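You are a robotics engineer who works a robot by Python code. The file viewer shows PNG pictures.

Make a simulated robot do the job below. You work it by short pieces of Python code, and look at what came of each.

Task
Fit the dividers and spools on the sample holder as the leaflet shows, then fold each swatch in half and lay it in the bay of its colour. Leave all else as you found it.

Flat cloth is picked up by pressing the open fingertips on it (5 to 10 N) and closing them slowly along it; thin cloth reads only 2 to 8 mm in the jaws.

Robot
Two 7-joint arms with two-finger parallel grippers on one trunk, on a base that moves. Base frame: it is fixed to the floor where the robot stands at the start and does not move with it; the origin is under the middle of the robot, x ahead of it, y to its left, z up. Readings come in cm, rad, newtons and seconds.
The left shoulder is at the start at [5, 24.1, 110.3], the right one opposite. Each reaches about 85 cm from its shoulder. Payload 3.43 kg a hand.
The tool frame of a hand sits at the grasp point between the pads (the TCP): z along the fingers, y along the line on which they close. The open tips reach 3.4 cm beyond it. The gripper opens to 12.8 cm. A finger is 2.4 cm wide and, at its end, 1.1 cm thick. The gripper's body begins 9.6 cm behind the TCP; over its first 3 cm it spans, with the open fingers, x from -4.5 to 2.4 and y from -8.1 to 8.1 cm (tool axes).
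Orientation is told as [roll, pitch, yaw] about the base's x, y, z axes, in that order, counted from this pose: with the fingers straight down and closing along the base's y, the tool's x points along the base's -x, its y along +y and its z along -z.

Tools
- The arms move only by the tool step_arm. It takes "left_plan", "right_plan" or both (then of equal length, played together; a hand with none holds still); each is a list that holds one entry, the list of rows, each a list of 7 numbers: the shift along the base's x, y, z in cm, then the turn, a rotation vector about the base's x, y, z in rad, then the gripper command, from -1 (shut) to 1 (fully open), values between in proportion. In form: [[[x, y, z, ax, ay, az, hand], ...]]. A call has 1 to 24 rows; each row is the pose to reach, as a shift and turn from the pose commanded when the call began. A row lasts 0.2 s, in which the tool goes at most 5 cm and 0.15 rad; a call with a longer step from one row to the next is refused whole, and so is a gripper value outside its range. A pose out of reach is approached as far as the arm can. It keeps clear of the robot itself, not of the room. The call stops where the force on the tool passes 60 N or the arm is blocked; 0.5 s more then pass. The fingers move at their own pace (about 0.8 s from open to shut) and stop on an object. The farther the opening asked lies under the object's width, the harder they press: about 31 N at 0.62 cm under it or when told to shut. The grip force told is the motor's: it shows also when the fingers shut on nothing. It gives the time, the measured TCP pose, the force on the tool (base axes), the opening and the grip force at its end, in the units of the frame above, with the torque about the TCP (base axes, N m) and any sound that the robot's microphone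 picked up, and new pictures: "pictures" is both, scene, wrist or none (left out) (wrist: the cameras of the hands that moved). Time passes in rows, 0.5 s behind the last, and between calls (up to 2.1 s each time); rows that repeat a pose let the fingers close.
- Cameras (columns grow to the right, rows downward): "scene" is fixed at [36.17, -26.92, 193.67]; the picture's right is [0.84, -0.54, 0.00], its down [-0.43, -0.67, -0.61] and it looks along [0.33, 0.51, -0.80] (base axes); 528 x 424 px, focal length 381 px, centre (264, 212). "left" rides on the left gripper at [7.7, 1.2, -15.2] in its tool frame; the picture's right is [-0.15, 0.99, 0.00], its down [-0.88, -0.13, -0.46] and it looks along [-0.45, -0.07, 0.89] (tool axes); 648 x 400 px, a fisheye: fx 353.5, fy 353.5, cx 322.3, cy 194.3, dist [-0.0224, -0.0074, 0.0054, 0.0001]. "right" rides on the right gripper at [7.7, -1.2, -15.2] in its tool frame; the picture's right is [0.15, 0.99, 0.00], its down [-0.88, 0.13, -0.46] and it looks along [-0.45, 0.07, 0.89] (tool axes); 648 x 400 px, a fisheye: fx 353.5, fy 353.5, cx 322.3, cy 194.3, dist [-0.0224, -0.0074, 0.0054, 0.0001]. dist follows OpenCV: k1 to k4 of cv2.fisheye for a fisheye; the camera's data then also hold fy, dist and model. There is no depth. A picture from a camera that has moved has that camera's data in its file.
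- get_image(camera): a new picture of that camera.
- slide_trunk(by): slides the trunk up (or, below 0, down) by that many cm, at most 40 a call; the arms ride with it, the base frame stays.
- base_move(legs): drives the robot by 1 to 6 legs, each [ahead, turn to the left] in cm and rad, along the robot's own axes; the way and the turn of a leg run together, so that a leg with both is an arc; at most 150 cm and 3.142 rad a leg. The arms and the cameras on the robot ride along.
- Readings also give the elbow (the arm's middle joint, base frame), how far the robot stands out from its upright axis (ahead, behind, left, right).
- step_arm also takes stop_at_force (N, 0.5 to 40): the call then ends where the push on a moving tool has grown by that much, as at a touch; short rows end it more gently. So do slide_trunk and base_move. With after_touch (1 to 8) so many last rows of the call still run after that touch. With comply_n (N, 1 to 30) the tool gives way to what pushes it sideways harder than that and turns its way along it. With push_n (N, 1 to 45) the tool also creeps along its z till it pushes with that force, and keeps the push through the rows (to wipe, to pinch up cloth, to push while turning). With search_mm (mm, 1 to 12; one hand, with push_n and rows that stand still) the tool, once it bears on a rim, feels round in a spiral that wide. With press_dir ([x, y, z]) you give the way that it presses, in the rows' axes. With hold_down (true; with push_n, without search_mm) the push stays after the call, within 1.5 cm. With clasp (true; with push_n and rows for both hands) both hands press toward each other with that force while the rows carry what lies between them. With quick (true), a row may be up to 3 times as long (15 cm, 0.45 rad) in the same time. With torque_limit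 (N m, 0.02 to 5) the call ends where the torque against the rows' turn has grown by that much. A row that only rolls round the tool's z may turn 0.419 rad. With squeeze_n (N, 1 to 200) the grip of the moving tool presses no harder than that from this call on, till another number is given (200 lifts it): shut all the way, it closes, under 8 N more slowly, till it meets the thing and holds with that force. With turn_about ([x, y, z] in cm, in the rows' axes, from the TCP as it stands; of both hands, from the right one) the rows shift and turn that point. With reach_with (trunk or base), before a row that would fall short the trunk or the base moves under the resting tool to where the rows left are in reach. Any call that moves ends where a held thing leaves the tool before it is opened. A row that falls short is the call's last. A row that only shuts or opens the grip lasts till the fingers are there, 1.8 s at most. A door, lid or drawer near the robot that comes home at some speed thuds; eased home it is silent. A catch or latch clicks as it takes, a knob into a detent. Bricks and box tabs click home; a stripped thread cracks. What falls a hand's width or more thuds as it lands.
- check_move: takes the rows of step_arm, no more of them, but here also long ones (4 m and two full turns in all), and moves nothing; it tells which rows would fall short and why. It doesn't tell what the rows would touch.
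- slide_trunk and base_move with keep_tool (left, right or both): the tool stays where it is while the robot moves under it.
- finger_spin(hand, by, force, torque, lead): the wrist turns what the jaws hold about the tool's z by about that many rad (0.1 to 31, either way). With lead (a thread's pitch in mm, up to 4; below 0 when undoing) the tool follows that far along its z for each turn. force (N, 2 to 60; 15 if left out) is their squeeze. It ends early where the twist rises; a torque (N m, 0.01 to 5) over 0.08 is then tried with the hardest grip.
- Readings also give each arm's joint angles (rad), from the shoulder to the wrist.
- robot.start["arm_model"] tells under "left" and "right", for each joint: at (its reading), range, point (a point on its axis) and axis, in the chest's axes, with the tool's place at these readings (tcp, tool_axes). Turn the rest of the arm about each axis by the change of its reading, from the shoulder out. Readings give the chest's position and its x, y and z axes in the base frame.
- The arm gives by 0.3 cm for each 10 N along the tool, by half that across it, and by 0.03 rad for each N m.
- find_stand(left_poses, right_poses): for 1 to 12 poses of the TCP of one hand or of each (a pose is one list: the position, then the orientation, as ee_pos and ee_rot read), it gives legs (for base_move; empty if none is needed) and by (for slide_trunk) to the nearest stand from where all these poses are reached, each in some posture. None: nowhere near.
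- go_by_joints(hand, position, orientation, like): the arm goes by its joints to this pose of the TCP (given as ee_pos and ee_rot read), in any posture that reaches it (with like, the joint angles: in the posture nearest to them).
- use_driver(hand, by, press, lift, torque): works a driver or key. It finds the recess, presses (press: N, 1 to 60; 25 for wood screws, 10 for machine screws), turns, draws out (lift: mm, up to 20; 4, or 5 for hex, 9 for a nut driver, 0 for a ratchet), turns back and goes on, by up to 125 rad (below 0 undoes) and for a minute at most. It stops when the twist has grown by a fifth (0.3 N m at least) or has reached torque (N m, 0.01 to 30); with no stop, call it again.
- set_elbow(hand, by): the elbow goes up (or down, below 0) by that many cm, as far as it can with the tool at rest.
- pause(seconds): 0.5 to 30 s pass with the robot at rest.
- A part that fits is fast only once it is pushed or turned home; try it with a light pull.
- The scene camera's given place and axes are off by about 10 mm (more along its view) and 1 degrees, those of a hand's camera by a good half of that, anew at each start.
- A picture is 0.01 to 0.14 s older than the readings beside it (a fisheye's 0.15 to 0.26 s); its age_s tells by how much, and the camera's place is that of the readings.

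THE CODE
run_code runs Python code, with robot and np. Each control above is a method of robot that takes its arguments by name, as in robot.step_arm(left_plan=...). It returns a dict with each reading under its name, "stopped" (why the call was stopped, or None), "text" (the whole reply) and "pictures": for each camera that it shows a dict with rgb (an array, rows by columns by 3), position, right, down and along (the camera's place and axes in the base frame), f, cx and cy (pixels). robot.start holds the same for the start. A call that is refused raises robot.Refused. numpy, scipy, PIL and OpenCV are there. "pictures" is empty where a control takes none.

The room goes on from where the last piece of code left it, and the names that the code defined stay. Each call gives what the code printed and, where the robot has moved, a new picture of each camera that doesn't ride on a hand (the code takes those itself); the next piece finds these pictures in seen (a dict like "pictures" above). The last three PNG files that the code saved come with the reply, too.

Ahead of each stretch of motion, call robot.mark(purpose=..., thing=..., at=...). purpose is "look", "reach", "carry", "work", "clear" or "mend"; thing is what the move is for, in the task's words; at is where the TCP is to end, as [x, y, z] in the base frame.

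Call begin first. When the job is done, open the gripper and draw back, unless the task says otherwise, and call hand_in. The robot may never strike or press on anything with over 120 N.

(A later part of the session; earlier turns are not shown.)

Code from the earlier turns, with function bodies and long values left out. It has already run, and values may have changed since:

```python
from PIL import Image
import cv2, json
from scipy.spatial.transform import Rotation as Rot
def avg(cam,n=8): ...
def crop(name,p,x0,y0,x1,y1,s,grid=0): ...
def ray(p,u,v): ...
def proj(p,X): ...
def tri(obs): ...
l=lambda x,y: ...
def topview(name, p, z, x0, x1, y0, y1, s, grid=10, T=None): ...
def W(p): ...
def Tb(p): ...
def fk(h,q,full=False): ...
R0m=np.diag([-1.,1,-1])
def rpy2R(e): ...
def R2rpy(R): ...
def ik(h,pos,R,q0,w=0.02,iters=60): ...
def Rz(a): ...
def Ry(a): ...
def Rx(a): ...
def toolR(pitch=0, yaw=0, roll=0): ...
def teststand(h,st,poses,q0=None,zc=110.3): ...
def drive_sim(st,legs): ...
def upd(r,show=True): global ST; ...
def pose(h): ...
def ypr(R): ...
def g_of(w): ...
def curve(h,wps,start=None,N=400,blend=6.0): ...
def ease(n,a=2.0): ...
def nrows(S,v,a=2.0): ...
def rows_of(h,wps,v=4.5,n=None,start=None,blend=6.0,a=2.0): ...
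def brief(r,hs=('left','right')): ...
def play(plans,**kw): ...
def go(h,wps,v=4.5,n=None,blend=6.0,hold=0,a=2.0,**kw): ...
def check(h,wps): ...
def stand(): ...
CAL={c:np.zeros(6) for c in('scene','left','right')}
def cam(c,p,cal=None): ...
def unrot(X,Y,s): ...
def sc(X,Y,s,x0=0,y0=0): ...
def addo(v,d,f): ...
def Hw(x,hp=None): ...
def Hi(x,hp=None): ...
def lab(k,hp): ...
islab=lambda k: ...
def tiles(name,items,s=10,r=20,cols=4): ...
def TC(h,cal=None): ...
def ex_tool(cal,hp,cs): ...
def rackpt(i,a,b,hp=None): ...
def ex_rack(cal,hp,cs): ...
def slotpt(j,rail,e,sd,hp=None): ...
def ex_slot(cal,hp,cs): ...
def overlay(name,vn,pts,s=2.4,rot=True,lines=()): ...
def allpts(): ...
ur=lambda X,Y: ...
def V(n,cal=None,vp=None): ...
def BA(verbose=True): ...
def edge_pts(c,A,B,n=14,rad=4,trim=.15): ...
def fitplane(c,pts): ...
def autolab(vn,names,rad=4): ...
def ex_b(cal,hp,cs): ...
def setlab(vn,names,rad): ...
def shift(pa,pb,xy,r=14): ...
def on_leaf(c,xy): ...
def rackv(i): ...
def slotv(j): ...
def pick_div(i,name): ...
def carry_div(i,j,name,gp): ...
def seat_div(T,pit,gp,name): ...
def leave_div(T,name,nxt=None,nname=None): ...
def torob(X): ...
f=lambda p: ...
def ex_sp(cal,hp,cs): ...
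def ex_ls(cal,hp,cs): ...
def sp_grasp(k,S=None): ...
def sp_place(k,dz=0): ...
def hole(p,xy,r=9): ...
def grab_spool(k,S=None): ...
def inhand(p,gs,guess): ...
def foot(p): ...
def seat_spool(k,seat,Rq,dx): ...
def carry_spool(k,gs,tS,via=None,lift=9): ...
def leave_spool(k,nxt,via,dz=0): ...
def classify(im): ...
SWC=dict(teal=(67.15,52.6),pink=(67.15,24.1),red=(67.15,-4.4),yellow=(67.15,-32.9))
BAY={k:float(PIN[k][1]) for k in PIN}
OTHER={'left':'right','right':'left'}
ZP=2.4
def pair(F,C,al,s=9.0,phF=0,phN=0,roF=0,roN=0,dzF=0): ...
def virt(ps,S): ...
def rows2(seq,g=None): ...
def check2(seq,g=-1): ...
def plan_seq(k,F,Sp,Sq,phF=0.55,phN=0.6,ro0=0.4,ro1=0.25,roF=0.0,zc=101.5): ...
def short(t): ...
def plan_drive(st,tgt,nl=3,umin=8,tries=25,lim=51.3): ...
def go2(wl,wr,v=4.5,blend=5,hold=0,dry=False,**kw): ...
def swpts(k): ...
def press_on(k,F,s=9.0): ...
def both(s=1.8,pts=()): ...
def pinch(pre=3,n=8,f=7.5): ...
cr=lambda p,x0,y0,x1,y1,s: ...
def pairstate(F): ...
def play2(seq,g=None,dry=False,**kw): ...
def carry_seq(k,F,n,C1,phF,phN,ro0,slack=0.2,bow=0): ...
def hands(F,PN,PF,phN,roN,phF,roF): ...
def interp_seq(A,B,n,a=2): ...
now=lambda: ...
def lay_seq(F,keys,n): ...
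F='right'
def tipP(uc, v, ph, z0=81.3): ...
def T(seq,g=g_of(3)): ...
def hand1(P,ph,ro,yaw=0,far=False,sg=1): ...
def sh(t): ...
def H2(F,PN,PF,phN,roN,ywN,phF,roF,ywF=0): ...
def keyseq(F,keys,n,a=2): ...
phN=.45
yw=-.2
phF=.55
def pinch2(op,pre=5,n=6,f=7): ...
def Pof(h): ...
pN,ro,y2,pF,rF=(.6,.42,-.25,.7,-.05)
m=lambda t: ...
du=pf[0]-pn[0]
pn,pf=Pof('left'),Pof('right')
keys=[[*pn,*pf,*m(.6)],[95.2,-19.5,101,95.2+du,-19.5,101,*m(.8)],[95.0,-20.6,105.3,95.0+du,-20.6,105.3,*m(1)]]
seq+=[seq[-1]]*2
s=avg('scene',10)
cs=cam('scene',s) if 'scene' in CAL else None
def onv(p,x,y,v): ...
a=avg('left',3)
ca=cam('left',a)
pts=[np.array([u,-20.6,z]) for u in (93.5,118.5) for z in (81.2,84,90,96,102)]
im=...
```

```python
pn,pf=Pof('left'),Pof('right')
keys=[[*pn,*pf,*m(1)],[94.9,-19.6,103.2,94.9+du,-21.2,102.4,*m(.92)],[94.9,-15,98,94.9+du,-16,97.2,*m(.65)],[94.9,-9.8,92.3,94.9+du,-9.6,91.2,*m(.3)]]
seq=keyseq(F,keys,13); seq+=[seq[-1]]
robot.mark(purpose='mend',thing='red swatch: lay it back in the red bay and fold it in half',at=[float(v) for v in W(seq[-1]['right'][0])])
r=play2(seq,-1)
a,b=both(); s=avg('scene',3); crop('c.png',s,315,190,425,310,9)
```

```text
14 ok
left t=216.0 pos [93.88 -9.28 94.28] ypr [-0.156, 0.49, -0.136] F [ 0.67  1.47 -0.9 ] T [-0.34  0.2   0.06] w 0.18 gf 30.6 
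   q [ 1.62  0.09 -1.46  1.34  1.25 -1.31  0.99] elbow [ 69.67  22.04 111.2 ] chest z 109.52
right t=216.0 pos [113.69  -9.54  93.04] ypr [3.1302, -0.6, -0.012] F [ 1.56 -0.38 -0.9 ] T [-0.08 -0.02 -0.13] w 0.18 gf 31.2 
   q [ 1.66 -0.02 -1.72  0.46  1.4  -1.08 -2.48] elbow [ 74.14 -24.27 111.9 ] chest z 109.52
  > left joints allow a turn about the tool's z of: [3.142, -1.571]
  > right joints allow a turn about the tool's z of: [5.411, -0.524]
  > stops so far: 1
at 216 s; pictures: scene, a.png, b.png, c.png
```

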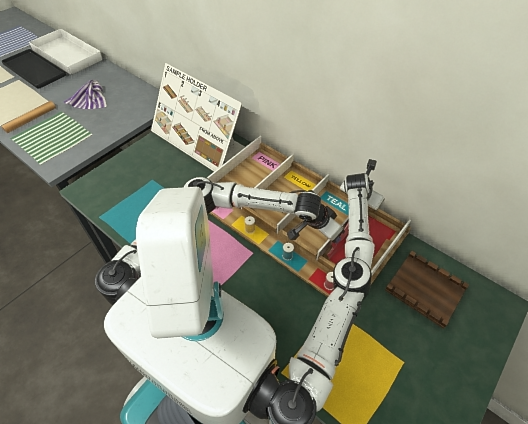

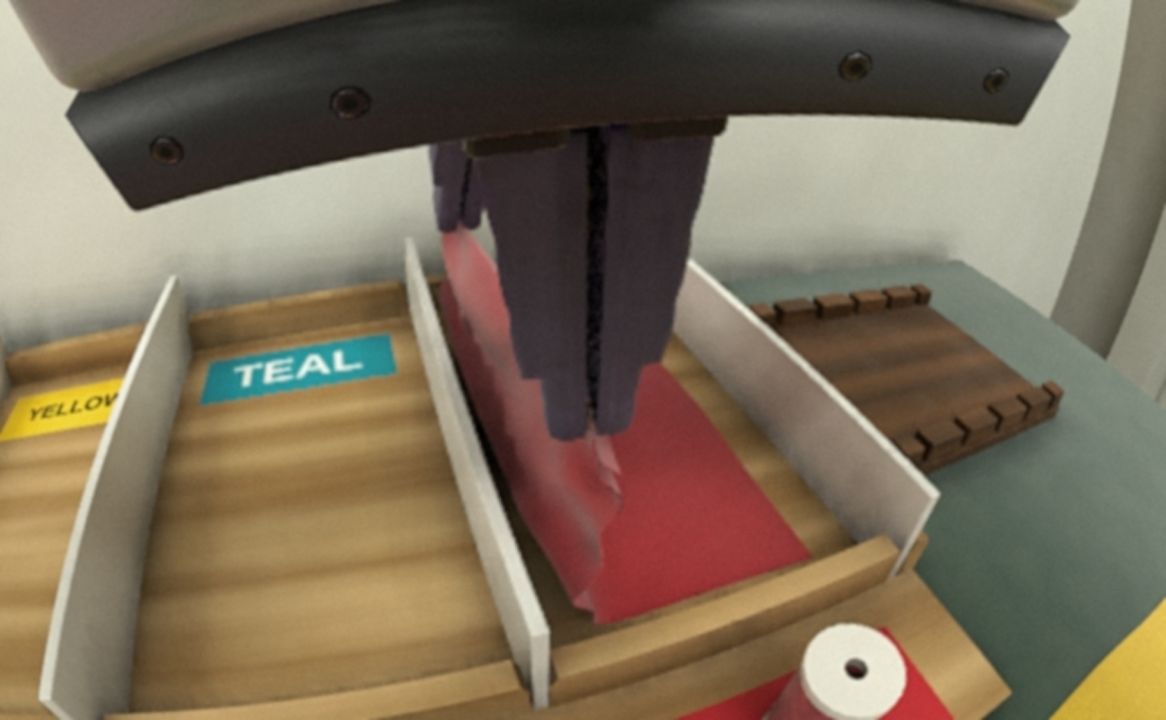

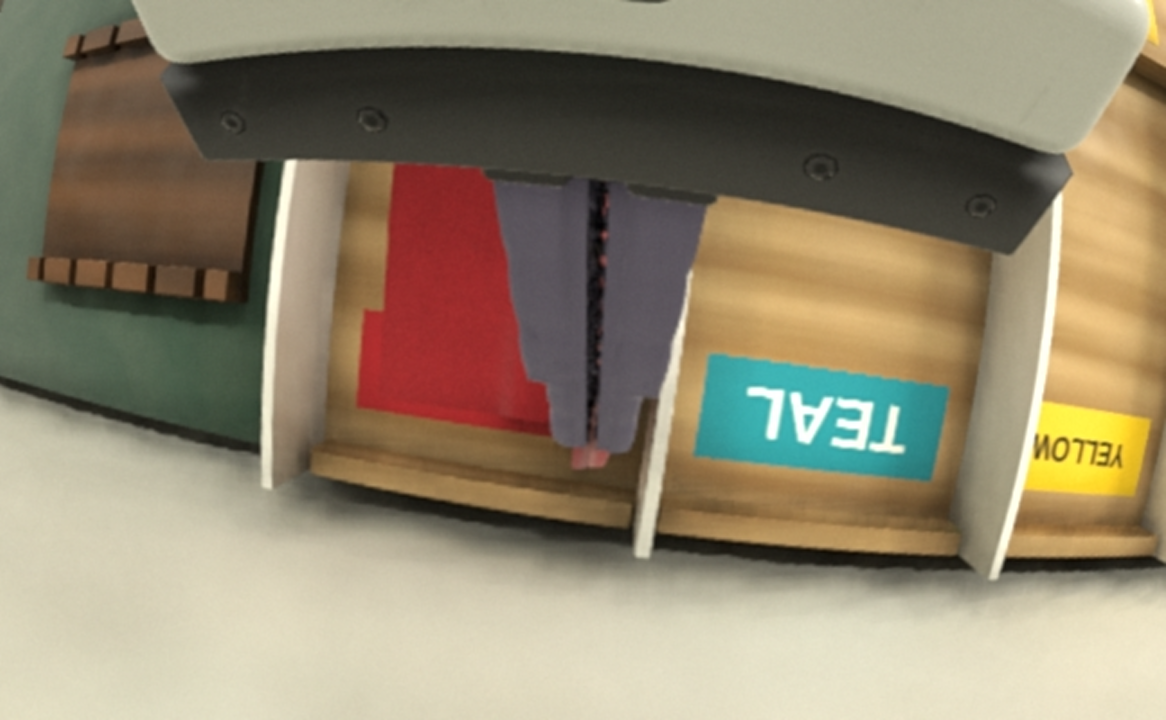

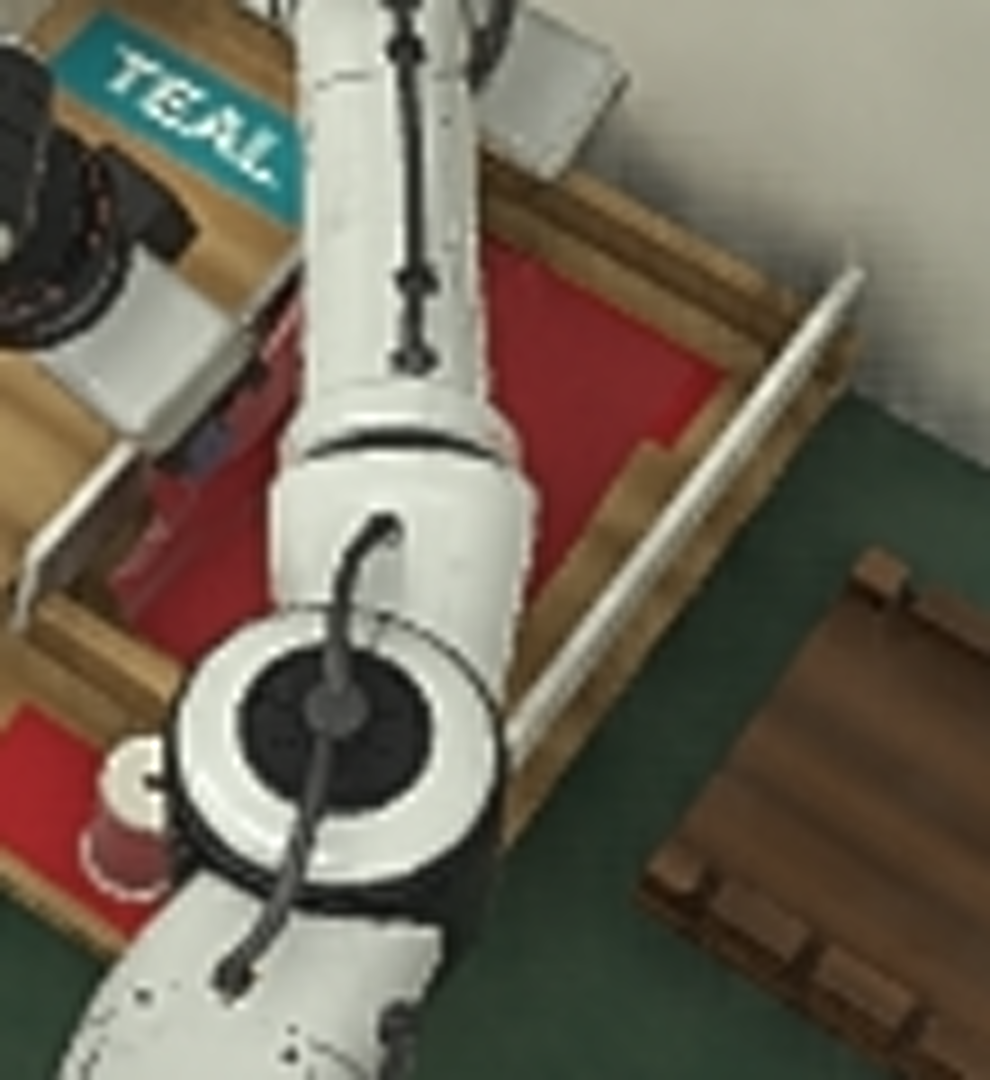

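```python
b=avg('right',4); a=avg('left',4)
cb=cam('right',b); ca=cam('left',a)
topview('b.png',cb,81.35,106,123,-26,-6,45,grid=2)
topview('a.png',ca,81.35,89,110,-26,-6,40,grid=2);
```

```text
at 216 s; pictures: b.png, a.png
```

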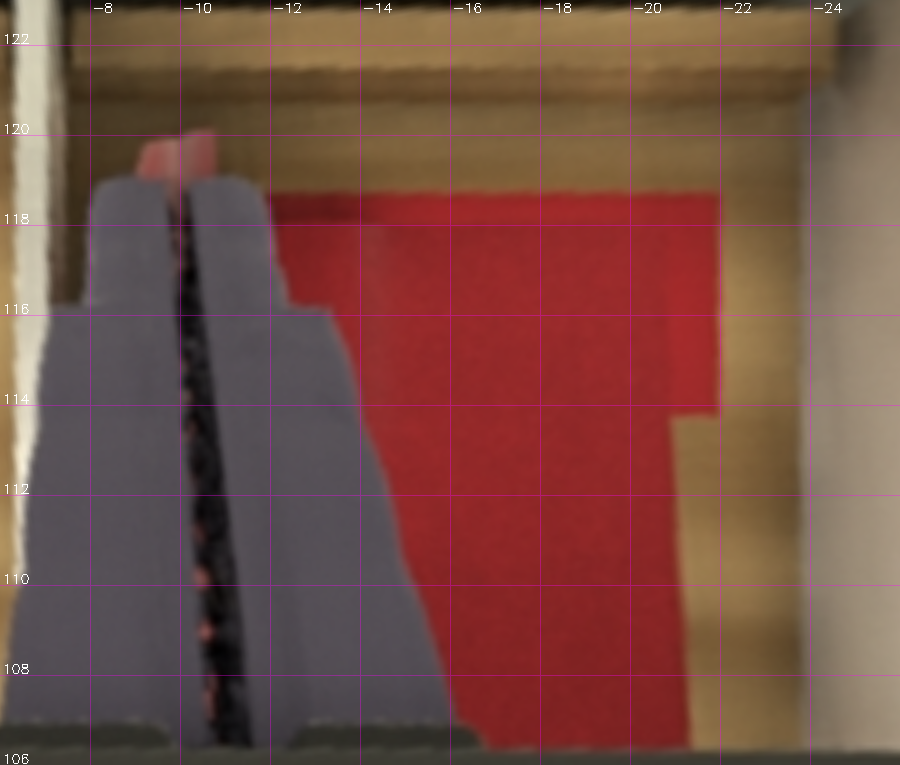

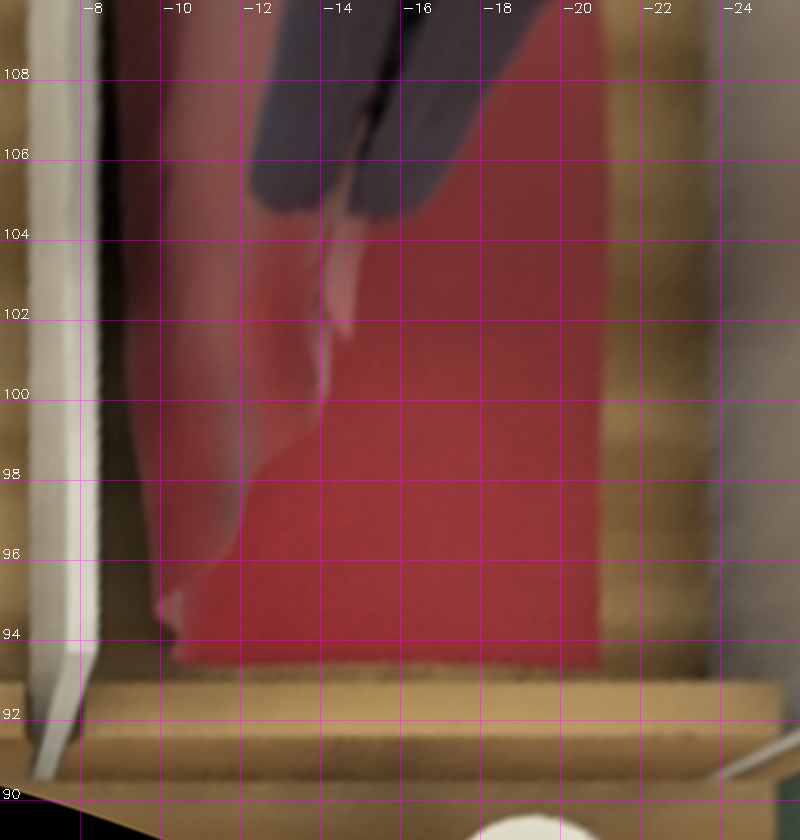

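```python
pn,pf=Pof('left'),Pof('right')
keys=[[*pn,*pf,*m(.3)],[95.0,-14.5,89.5,95.0+du,-14.3,88.8,*m(.2)],[95.2,-17.8,85.9,95.2+du,-17.7,85.6,*m(.1)],[95.2,-18.5,83.5,95.2+du,-18.4,83.5,*m(.03)]]
seq=keyseq(F,keys,9); seq+=[seq[-1]]
r=play2(seq,-1)
a,b=both()
topview('c.png',cam('right',b),81.6,106,123,-26,-6,45,grid=2);
```

```text
10 ok
left t=218.4 pos [ 94.1  -18.27  85.74] ypr [-0.193, 0.459, -0.017] F [-1.04  3.05  0.  ] T [-0.52 -0.07 -0.1 ] w 0.18 gf 30.6 
   q [ 1.52 -0.3  -1.59  0.91  1.17 -1.25  0.98] elbow [ 68.78  10.06 108.  ] chest z 109.51
right t=218.4 pos [114.19 -18.4   85.53] ypr [-3.141, -0.557, -0.007] F [ 0.61 -0.4   0.  ] T [ 0.16 -0.08 -0.17] w 0.18 gf 31.2 
   q [ 1.56  0.21 -1.76  0.62  1.42 -0.97 -2.53] elbow [ 74.6  -31.22 108.9 ] chest z 109.51
  > left joints allow a turn about the tool's z of: [2.793, -1.92]
  > right joints allow a turn about the tool's z of: [5.585, -0.349]
  > stops so far: 1
at 218 s; pictures: scene, a.png, b.png, c.png
```

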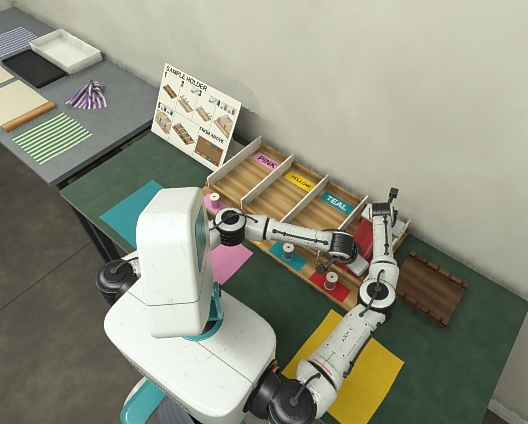

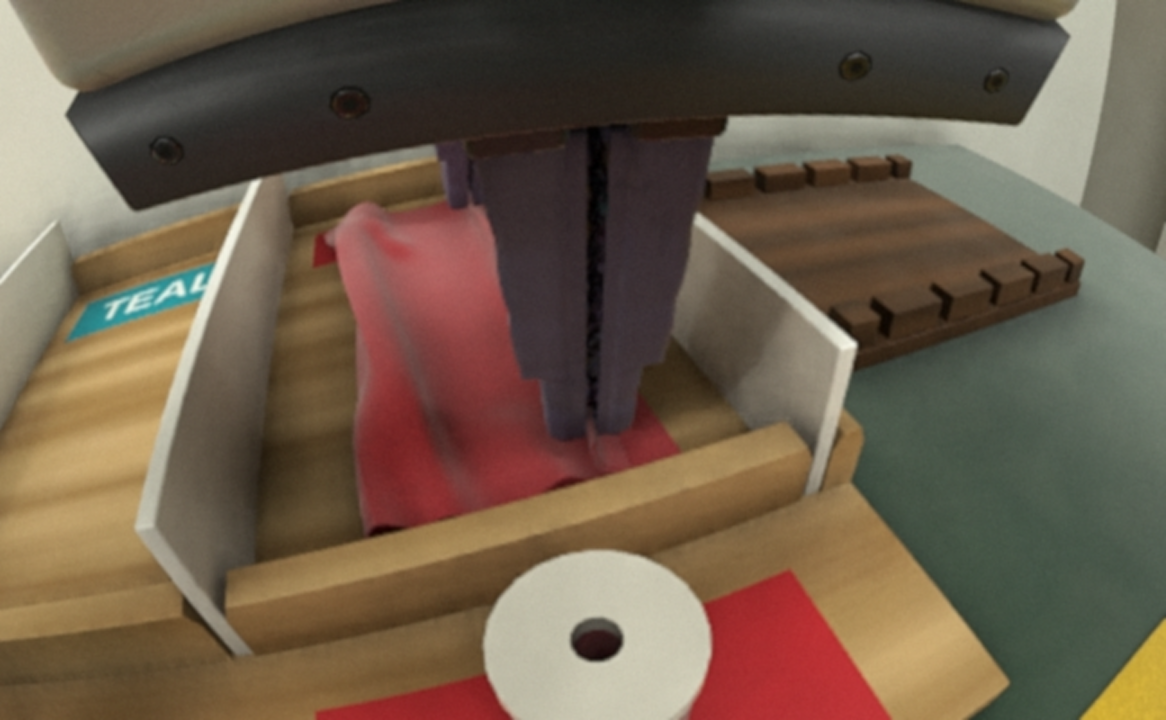

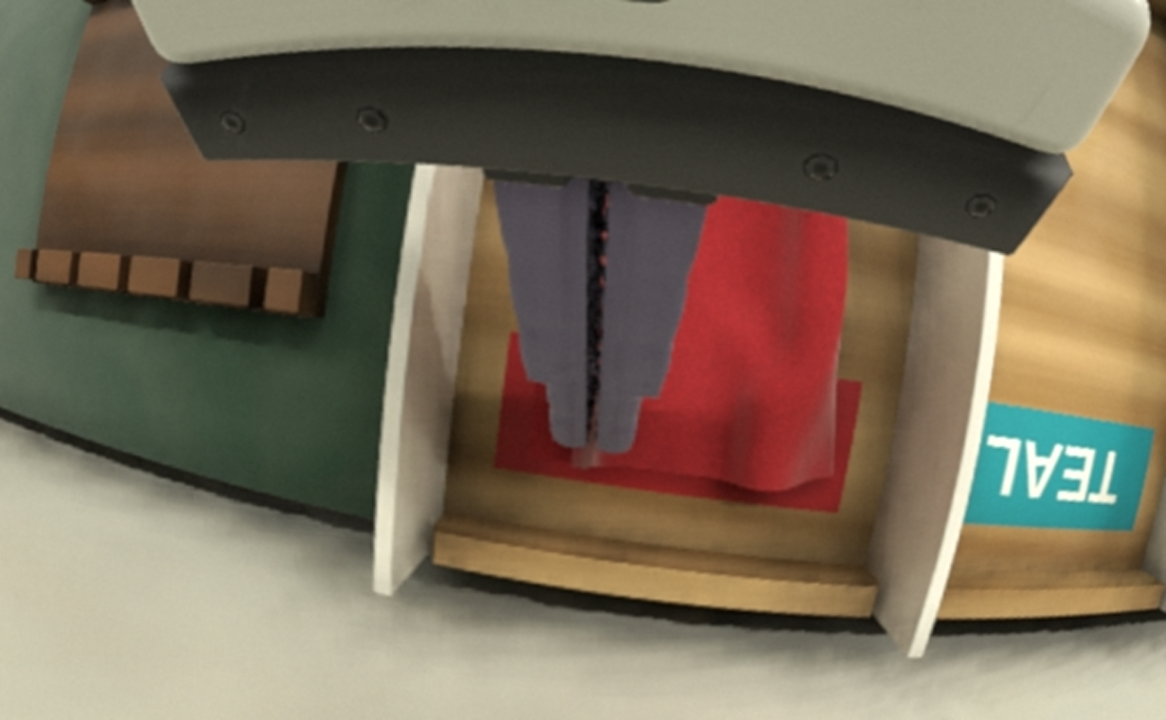

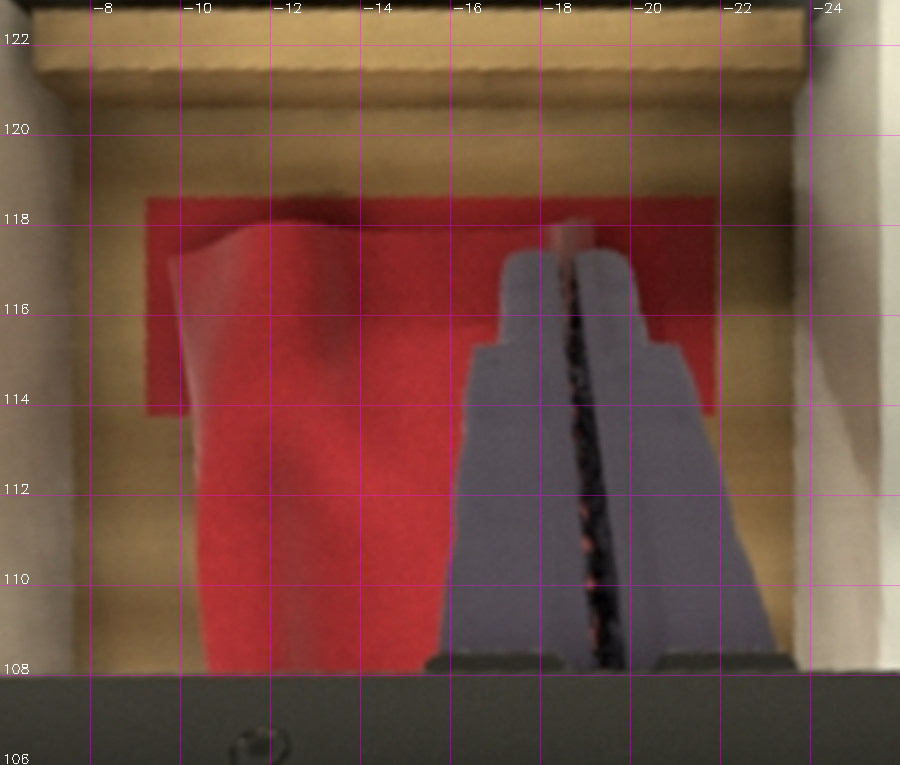

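```python
pn,pf=Pof('left'),Pof('right')
keys=[[*pn,*pf,*m(.03)],[pn[0],pn[1],86,pf[0]-.3,pf[1],86,*m(.05)],[95.5,-14,92,113.5,-15.5,92,.4,.15,-.2,.55,0]]
seq=[now()]*2+keyseq(F,keys,6); seq+=[seq[-1]]
robot.mark(purpose='clear',thing='red swatch',at=[float(v) for v in W(seq[-1]['right'][0])])
r=play2(seq,[g_of(3.6)]*4+[g_of(5)]*5)
a,b=both()
topview('c.png',cam('right',b),81.6,104,123,-26,-6,45,grid=2);
```

```text
9 ok
left t=221.4 pos [ 94.66 -13.47  94.24] ypr [-0.133, 0.393, -0.161] F [-1.47  2.03 -1.4 ] T [-0.33 -0.33  0.07] w 4.97 gf 0.2 
   q [ 1.62 -0.1  -1.42  1.05  1.33 -1.35  0.89] elbow [ 69.82  16.13 111.4 ] chest z 109.61
right t=221.4 pos [112.25 -15.51  94.17] ypr [-3.134, -0.546, 0.007] F [ 2.17 -1.09 -2.6 ] T [ 0.13  0.11 -0.09] w 4.97 gf 0.0 
   q [ 1.71  0.21 -1.72  0.73  1.41 -1.15 -2.46] elbow [ 74.41 -31.16 113.5 ] chest z 109.61
  > left joints allow a turn about the tool's z of: [2.967, -1.745]
  > right joints allow a turn about the tool's z of: [5.411, -0.524]
  > stops so far: 1
at 221 s; pictures: scene, a.png, b.png, c.png
```

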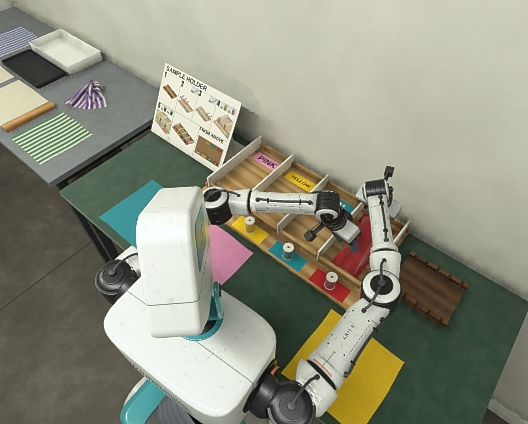

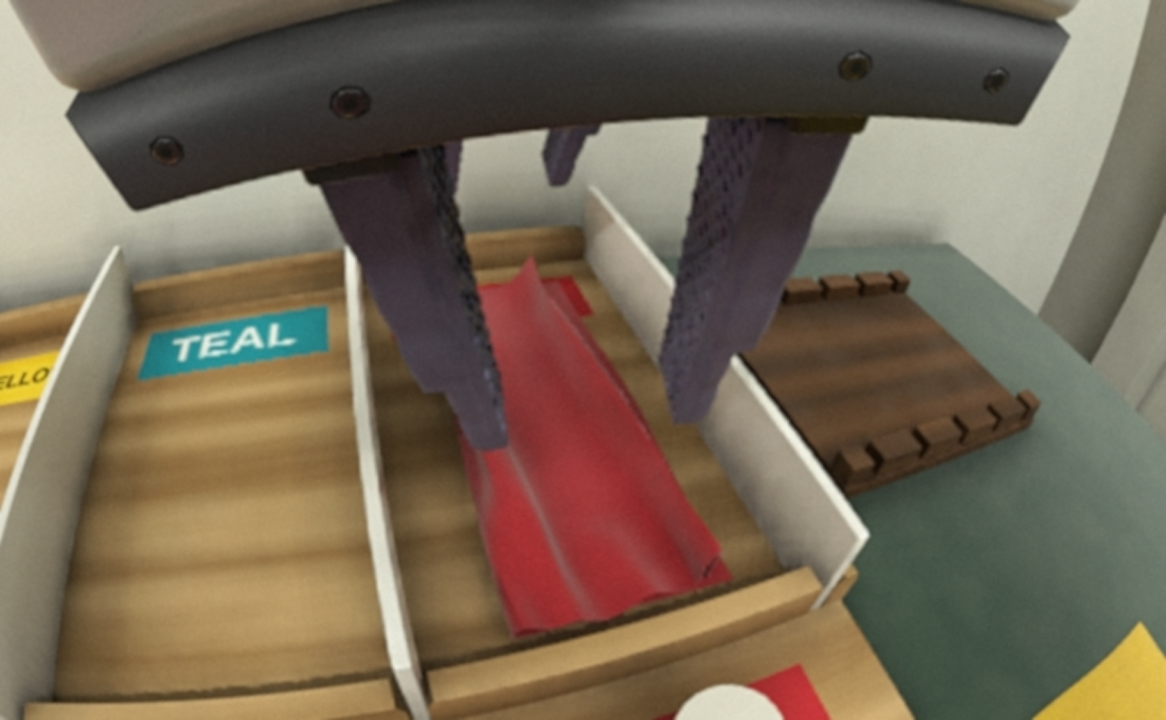

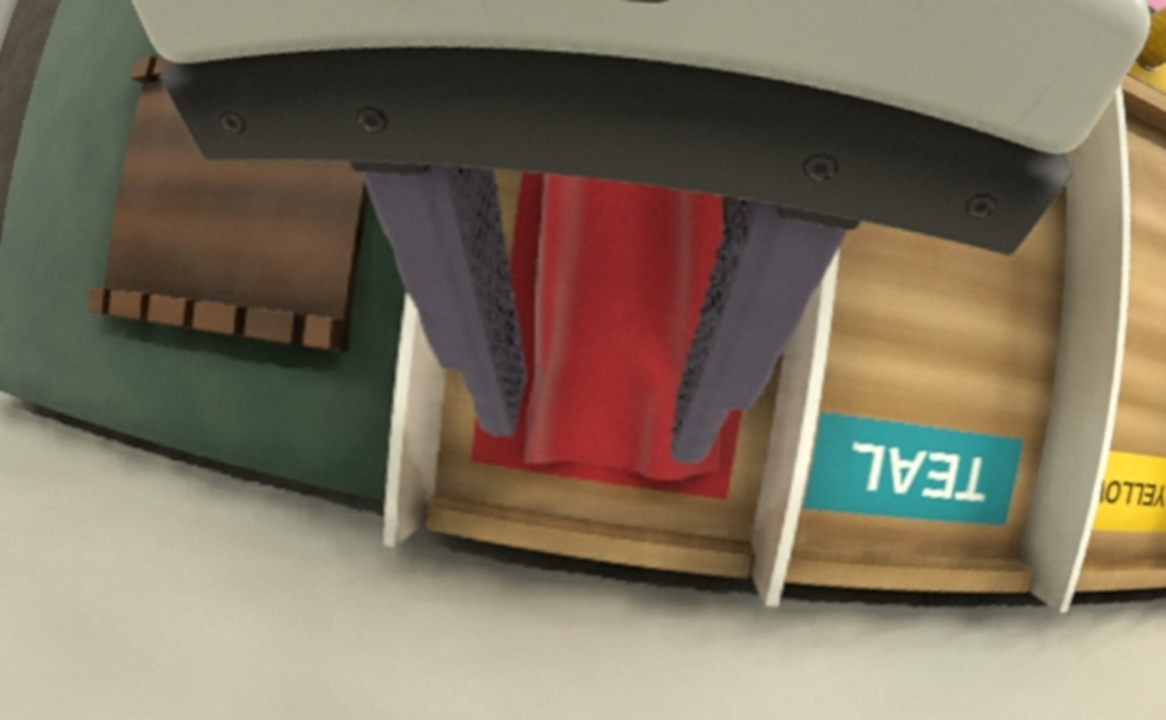

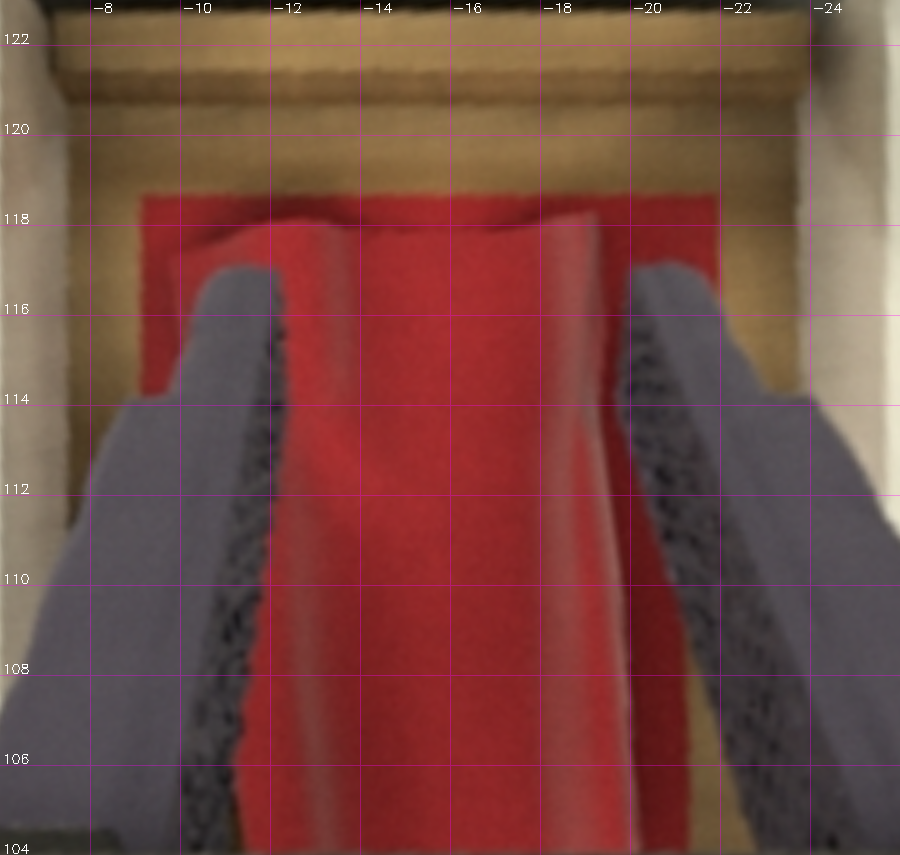

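```python
a=avg('left',4); im=np.rot90(np.clip(a['rgb']*1.25,0,255).astype(np.uint8),2)
Image.fromarray(np.ascontiguousarray(im[130:370,230:440])).resize((945,1080),Image.BICUBIC).save('a.png')
def H2(F,PN,PF,phN,roN,ywN,phF,roF,ywF=0):
    sg=1 if F=='right' else -1
    return {OTHER[F]:hand1(PN,phN,roN,sg*ywN,False,sg),F:hand1(PF,phF,roF,sg*ywF,True,sg)}
def swtw(R):
    z=R[:,2]; ax=np.cross([0,0,-1.],z); s_=np.linalg.norm(ax); rv=ax/s_*np.arctan2(s_,-z[2]) if s_>1e-9 else np.zeros(3)
    Y=Rot.from_rotvec(-rv).as_matrix()@R@R0m.T
    return rv,np.arctan2(Y[1,0],Y[0,0])
def orbit(A,B,ts,turn,bow=0,extra=0,zpow=1):
    """both hands from A to B, circling each other; turn: rough signed angle"""
    near=lambda d:d+2*np.pi*np.round((turn-d)/(2*np.pi))
    P=lambda S,h:S[h][0]+ZP*S[h][1][:,2]
    def st(S):
        l,r=P(S,'left'),P(S,'right'); d=l-r; return (l+r)/2,np.arctan2(d[1],d[0]),np.hypot(d[0],d[1])/2,d[2]/2
    C0,a0,s0,z0=st(A);C1,a1,s1,z1=st(B); da=near(a1-a0); out=[]
    for t in ts:
        C=C0+(C1-C0)*t; C[2]=C0[2]+(C1[2]-C0[2])*t**zpow+bow*np.sin(np.pi*t); al=a0+da*t; s=s0+(s1-s0)*t+extra*np.sin(np.pi*t)
        d=np.array([s*np.cos(al),s*np.sin(al),z0+(z1-z0)*t]); ps={}
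        for h,sg in(('left',1),('right',-1)):
            r0,y0=swtw(A[h][1]);r1,y1=swtw(B[h][1])
            R=Rot.from_rotvec(r0+(r1-r0)*t).as_matrix()@Rz(y0+near(y1-y0)*t)@R0m
            ps[h]=(C+sg*d-ZP*R[:,2],R)
        out.append(ps)
    return out
def pinchP(k,side,phN,phF,op=3.2):
    cu,cv=SWC[k]; v=cv+side*(12.5-0.55-op/2)
    return tipP(cu-12.5+1.2,v,phN,80.1),tipP(cu+12.5-3.1,v,phF,80.1)
def pickseq(k,F,side,S,phN,phF,turn,zc=110.5):
    PN,PF=pinchP(k,side,phN,phF)
    hv=virt(H2(F,PN+[0,0,3],PF+[0,0,3],phN,0,0,phF,0),S)
    seq=orbit(now(),hv,np.linspace(0,1,9)[1:],turn,bow=3,extra=2,zpow=2)
    seq.append(virt(H2(F,PN,PF,phN,0,0,phF,0),S))
    for dz in (10,20,zc-PN[2]):
        t=dz/29; seq.append(virt(H2(F,PN+[6*t,-side*6*t,dz],PF+[6*t,-side*6*t,dz],phN+.1*t,0.1*t,0,phF+.1*t,0),S))
    return seq
for S in [(22,0,-.55),(22,-3,-.4),(26,-2,-.55),(18,-2,-.4),(26,-5,-.4)]:
    for pp in ((.45,.55),(.25,.4)):
        print(S,pp,sh(T(pickseq('yellow','left',1,S,*pp,-2.5))))
```

```text
(22, 0, -0.55) (0.45, 0.55) ok
(22, 0, -0.55) (0.25, 0.4) left: row 12 (row 12: the arm is stretched; short by 0.6 cm and 0.0 rad; the last pose i
(22, -3, -0.4) (0.45, 0.55) ok
(22, -3, -0.4) (0.25, 0.4) left: row 12 (row 12: meets the robot's body; short by 3.6 cm and 0.017 rad
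(26, -2, -0.55) (0.45, 0.55) ok
(26, -2, -0.55) (0.25, 0.4) ok
(18, -2, -0.4) (0.45, 0.55) left: row 12 (row 12: meets the robot's body; short by 4.2 cm and 0.017 rad
(18, -2, -0.4) (0.25, 0.4) left: row 12 (row 12: meets the robot's body; short by 9.2 cm and 0.035 rad
(26, -5, -0.4) (0.45, 0.55) ok
(26, -5, -0.4) (0.25, 0.4) ok
at 221 s; pictures: scene, a.png
```

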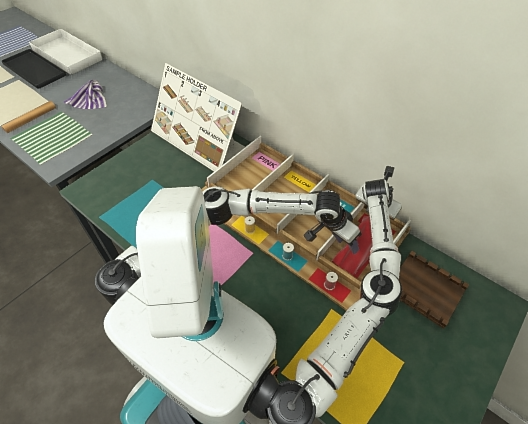

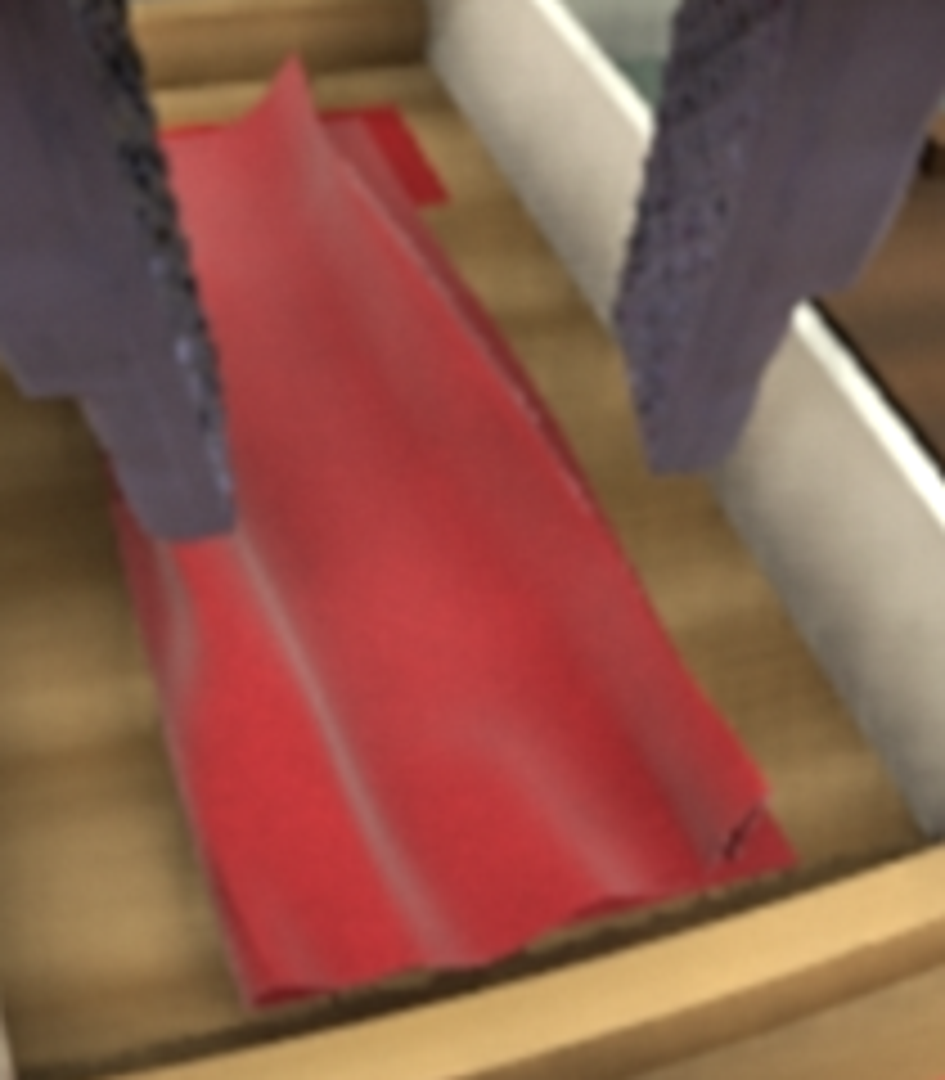

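```python
Sq=(36.3,9.2,-0.098)
for S in [(22,0,-.55),(22,-3,-.4),(26,-2,-.55),(26,-5,-.4),(24,-2.5,-.45)]:
    print(S); plan_drive(stand(),S,3,tries=10); plan_drive(S,Sq,4,tries=10)
```

```text
(22, 0, -0.55)
cost 1.7 [[-0.09, -0.28], [-5.7, -0.24], [-9.89, -0.13]] [[36.16, -6.33, -0.18], [30.73, -4.63, -0.42], [22.0, -0.0, -0.55]]
cost 3.6 [[-14.28, 0.21], [1.42, 0.43], [15.46, 0.14], [10.6, -0.33]] [[9.13, 6.13, -0.34], [10.53, 5.96, 0.1], [25.77, 8.49, 0.23], [36.3, 9.2, -0.1]]
(22, -3, -0.4)
cost 1.3 [[-2.57, -0.2], [-5.05, -0.17], [-7.15, -0.12]] [[33.69, -6.32, -0.1], [28.74, -5.37, -0.28], [22.0, -3.0, -0.4]]
cost 4.1 [[-14.5, 0.3], [5.43, 0.48], [18.92, 0.0], [5.54, -0.48]] [[8.0, 0.58, -0.1], [13.32, 1.34, 0.38], [30.87, 8.42, 0.38], [36.3, 9.2, -0.1]]
(26, -2, -0.55)
cost 1.5 [[0.09, -0.25], [-3.89, -0.23], [-7.39, -0.17]] [[36.34, -6.34, -0.15], [32.6, -5.31, -0.38], [26.0, -2.0, -0.55]]
cost 3.8 [[-16.99, 0.09], [-2.56, 0.46], [15.19, 0.22], [12.63, -0.32]] [[11.14, 6.23, -0.46], [8.68, 6.82, -0.0], [23.74, 8.44, 0.22], [36.3, 9.2, -0.1]]
(26, -5, -0.4)
cost 1.2 [[-4.34, -0.17], [-3.43, -0.16], [-2.67, -0.16]] [[31.92, -6.38, -0.08], [28.54, -5.84, -0.24], [26.0, -5.0, -0.4]]
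cost 4.4 [[-18.86, 0.2], [2.49, 0.54], [20.18, 0.07], [7.23, -0.51]] [[8.0, 0.54, -0.2], [10.46, 0.72, 0.34], [29.24, 8.09, 0.41], [36.3, 9.2, -0.1]]
(24, -2.5, -0.45)
cost 1.4 [[-0.95, -0.23], [-4.55, -0.2], [-7.43, -0.13]] [[35.3, -6.32, -0.13], [30.88, -5.3, -0.32], [24.0, -2.5, -0.45]]
cost 4.0 [[-16.48, 0.21], [2.29, 0.48], [17.97, 0.09], [8.43, -0.43]] [[8.51, 3.06, -0.24], [10.79, 3.06, 0.25], [27.99, 8.21, 0.34], [36.3, 9.2, -0.1]]
at 221 s; pictures: none, as the robot has not moved
```

```python
def rel(S,a,l,z): return np.array([S[0]+a*np.cos(S[2])-l*np.sin(S[2]),S[1]+a*np.sin(S[2])+l*np.cos(S[2]),z])
def carrypose(F,S,du,aN=48,lN=3,al=.22,z=110.5,phN=.62,roN=.22,phF=.7,roF=0):
    sg=1 if F=='right' else -1; l=-sg*lN; a_=-sg*al
    PN=rel(S,aN,l,z); PF=rel(S,aN+du*np.cos(a_),l+du*np.sin(a_),z); hd=S[2]+a_
    return {OTHER[F]:hand1(PN,phN,roN,hd,False,sg),F:hand1(PF,phF,roF,hd,True,sg)}
def foldkeys(k,F,side,du,uN=95.5,zt=103.3,top=(.62,.42,-.25,.72,-.05),low=(.45,0,-.2,.55,0),turn=None):
    """side: +1 if the open edge is to lie on the bay's +v side"""
    vb=BAY[k]; top=np.array(top);low=np.array(low); m=lambda t:list(low+(top-low)*t)
    K=lambda dv,z,o,u=uN:[u,vb+side*dv,z,u+du,vb+side*dv,z,*o]
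    tn=m(.3) if turn is None else list(turn)
    return [K(4.6,107,m(1),uN-1.2),K(5.0,zt+.5,m(.97)),K(-0.3,zt-5.5,list((np.array(m(1))+tn)/2)),K(-6.0,zt-11.6,tn),K(-1.5,89,list((np.array(m(.1))+tn)/2)),K(1.4,85.8,m(.1)),K(2.0,83.3,m(.02))]
def chain(k,F,side,Sp,Sq,turn,cp={},fk={},start=True):
    PN,PF=pinchP(k,side,.45,.55); du=PF[0]-PN[0]
    hv=virt(H2(F,PN+[0,0,3],PF+[0,0,3],.45,0,0,.55,0),Sp)
    seq=orbit(now(),hv,np.linspace(0,1,8)[1:],turn,bow=3,extra=2,zpow=2) if turn else interp_seq(now(),hv,3)
    seq.append(virt(H2(F,PN,PF,.45,0,0,.55,0),Sp))
    mid=virt(H2(F,PN+[1,-side*4,17],PF+[1,-side*4,17],.52,.08,0,.6,0),Sp); seq.append(mid)
    c=virt(carrypose(F,Sp,du,**cp),Sp); seq+=interp_seq(mid,c,2)
    ks=foldkeys(k,F,side,du,**fk); ps=[virt(H2(F,x[:3],x[3:6],*x[6:]),Sq) for x in ks]
    seq+=interp_seq(c,ps[0],2)[:1]+ps
    return seq
for Sp in [(22,0,-.55),(19,3,-.6)]:
  for Sq in [(36.3,9.2,-.098),(36.5,11,-.1),(36.5,11,-.07)]:
    q=chain('yellow','left',1,Sp,Sq,-2.5); print(Sp,Sq,len(q),sh(T(q)))
```

```text
(22, 0, -0.55) (36.3, 9.2, -0.098) 19 ok
(22, 0, -0.55) (36.5, 11, -0.1) 19 left: row 16 (row 16: the arm is stretched; short by 1.0 cm and 0.0 rad; another posture
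(22, 0, -0.55) (36.5, 11, -0.07) 19 left: row 16, 17 (row 16: joint 4 at its end ; short by 3.1 cm and 0.017 rad; another po
(19, 3, -0.6) (36.3, 9.2, -0.098) 19 ok
(19, 3, -0.6) (36.5, 11, -0.1) 19 left: row 16 (row 16: the arm is stretched; short by 1.0 cm and 0.0 rad; another posture
(19, 3, -0.6) (36.5, 11, -0.07) 19 left: row 16, 17 (row 16: joint 4 at its end ; short by 3.1 cm and 0.017 rad; another po
at 221 s; pictures: scene
```

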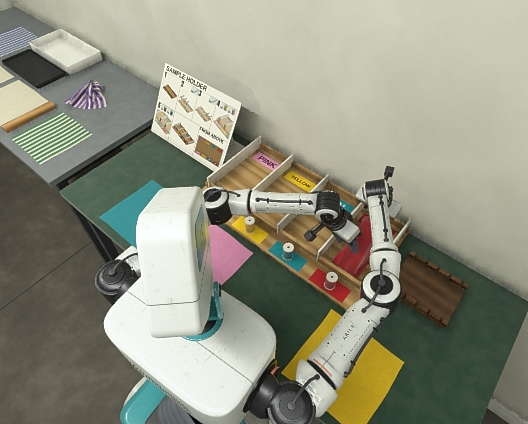

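```python
Sp=(19.5,2.5,-.6); legs=plan_drive(stand(),Sp,3,tries=10)
PN,PF=pinchP('yellow',1,.45,.55)
robot.mark(purpose='reach',thing='yellow swatch',at=[float(v) for v in W(PF+[-1.25,0,2])])
r=upd(robot.base_move(legs=legs),False); print(stand()); brief(r)
s=avg('scene',4); cs=cam('scene',s)
topview('c.png',cs,80.15,48,124,-52,0,12,grid=5);
```

```text
cost 2.0 [[0.25, -0.33], [-7.15, -0.27], [-12.12, -0.1]] [[36.5, -6.35, -0.23], [29.84, -3.82, -0.5], [19.5, 2.5, -0.6]]
(np.float64(19.593832012612385), np.float64(2.472053207664843), -0.602)
left t=224.8 pos [ 59.74 -40.6   94.22] ypr [-0.84, 0.394, -0.161] F [ 0.64  1.37 -1.9 ] T [-0.28  0.08 -0.05] w 4.97 gf 0.1 
   q [ 1.62 -0.1  -1.42  1.04  1.33 -1.35  0.88] elbow [ 59.72  -1.9  111.3 ] chest z 109.62
right t=224.8 pos [ 71.91 -53.4   94.16] ypr [2.441, -0.546, 0.002] F [ 1.71 -1.58 -0.4 ] T [-0.02  0.18  0.03] w 4.97 gf 0.1 
   q [ 1.7   0.21 -1.71  0.74  1.41 -1.15 -2.45] elbow [ 32.87 -41.19 113.4 ] chest z 109.62
  > stops so far: 1
at 225 s; pictures: scene, c.png
```

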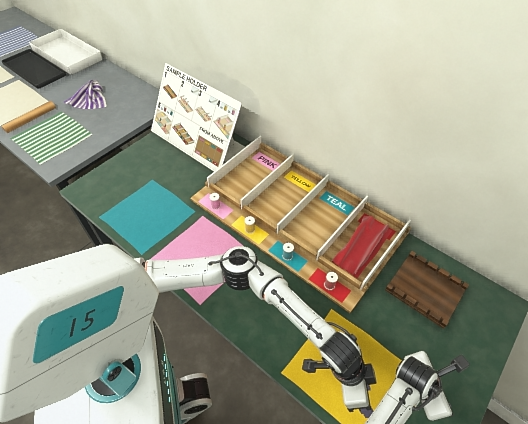

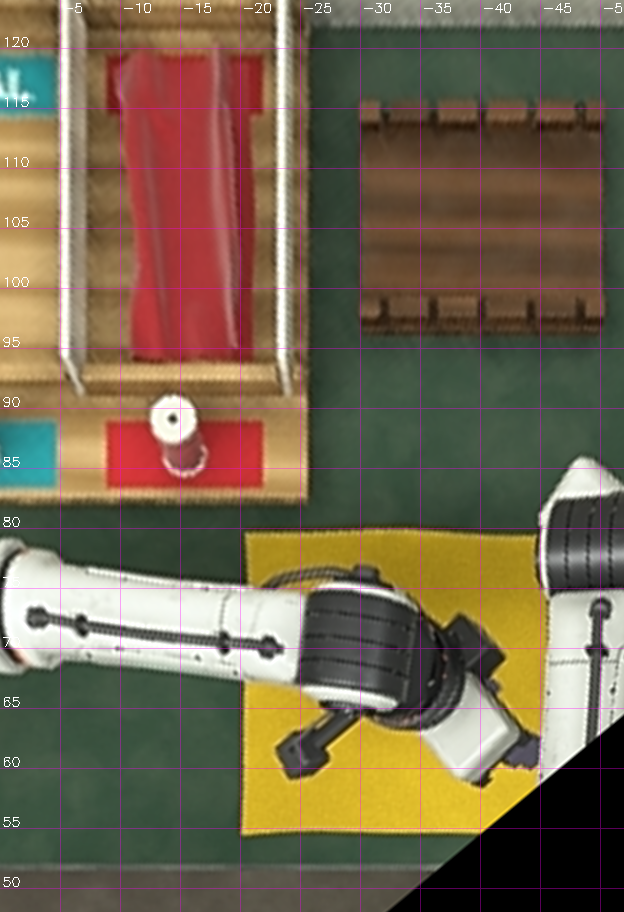

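```python
def maxstep(seq):
    prev=now(); md=ma=0
    for ps in seq:
        for h in ps:
            md=max(md,np.linalg.norm(ps[h][0]-prev[h][0])); ma=max(ma,Rot.from_matrix(ps[h][1]@prev[h][1].T).magnitude())
        prev=ps
    return round(md,2),round(ma,3)
F='left'; k='yellow'; side=1; OPW=3.0; OP=g_of(OPW)
def pinchP(k,side,phN,phF,op=3.0,inn=0.9):
    cu,cv=SWC[k]; v=cv+side*(12.5-inn-op/2)
    return tipP(cu-12.5+1.2,v,phN,80.1),tipP(cu+12.5-3.1,v,phF,80.1)
PN,PF=pinchP(k,side,.45,.55)
hv=H2(F,PN+[0,0,3.5],PF+[0,0,3.5],.45,0,0,.55,0)
for n in range(17,24):
    seq=orbit(now(),hv,ease(n,2),-2.5,bow=1.5,extra=2,zpow=2)
    if maxstep(seq)[1]<.146: break
print(n,maxstep(seq)); seq+=[seq[-1]]
r=play2(seq,OP)
if r:
    a,b=both()
    ta=topview(None,cam('left',a),80.15,70,84,-28,-16,50,grid=0); topview('a.png',cam('left',a),80.15,70,84,-28,-16,50,grid=1)
    topview('b.png',cam('right',b),80.15,50,64,-28,-16,50,grid=1)
```

```text
19 (np.float64(3.01), 0.144)
20 ok
left t=229.3 pos [ 75.84 -22.78  87.13] ypr [3.1412, -0.552, -0.002] F [1.6  2.12 0.5 ] T [-0.22  0.33 -0.15] w 2.97 gf 0.0 
   q [ 1.71  0.23 -1.85  1.36  1.21 -1.45 -1.35] elbow [ 65.3    6.64 113.2 ] chest z 109.47
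right t=229.3 pos [ 55.38 -22.76  87.2 ] ypr [0.001, 0.45, 0.002] F [ 0.01 -1.99 -0.2 ] T [ 0.21 -0.19  0.04] w 2.97 gf 0.0 
   q [ 1.55  0.47 -1.58  2.05  1.16 -1.31  1.03] elbow [ 26.62 -46.48 108.8 ] chest z 109.47
  > left joints allow a turn about the tool's z of: [1.571, -5.236]
  > right joints allow a turn about the tool's z of: [2.443, -4.189]
  > stops so far: 1
at 229 s; pictures: scene, a.png, b.png
```

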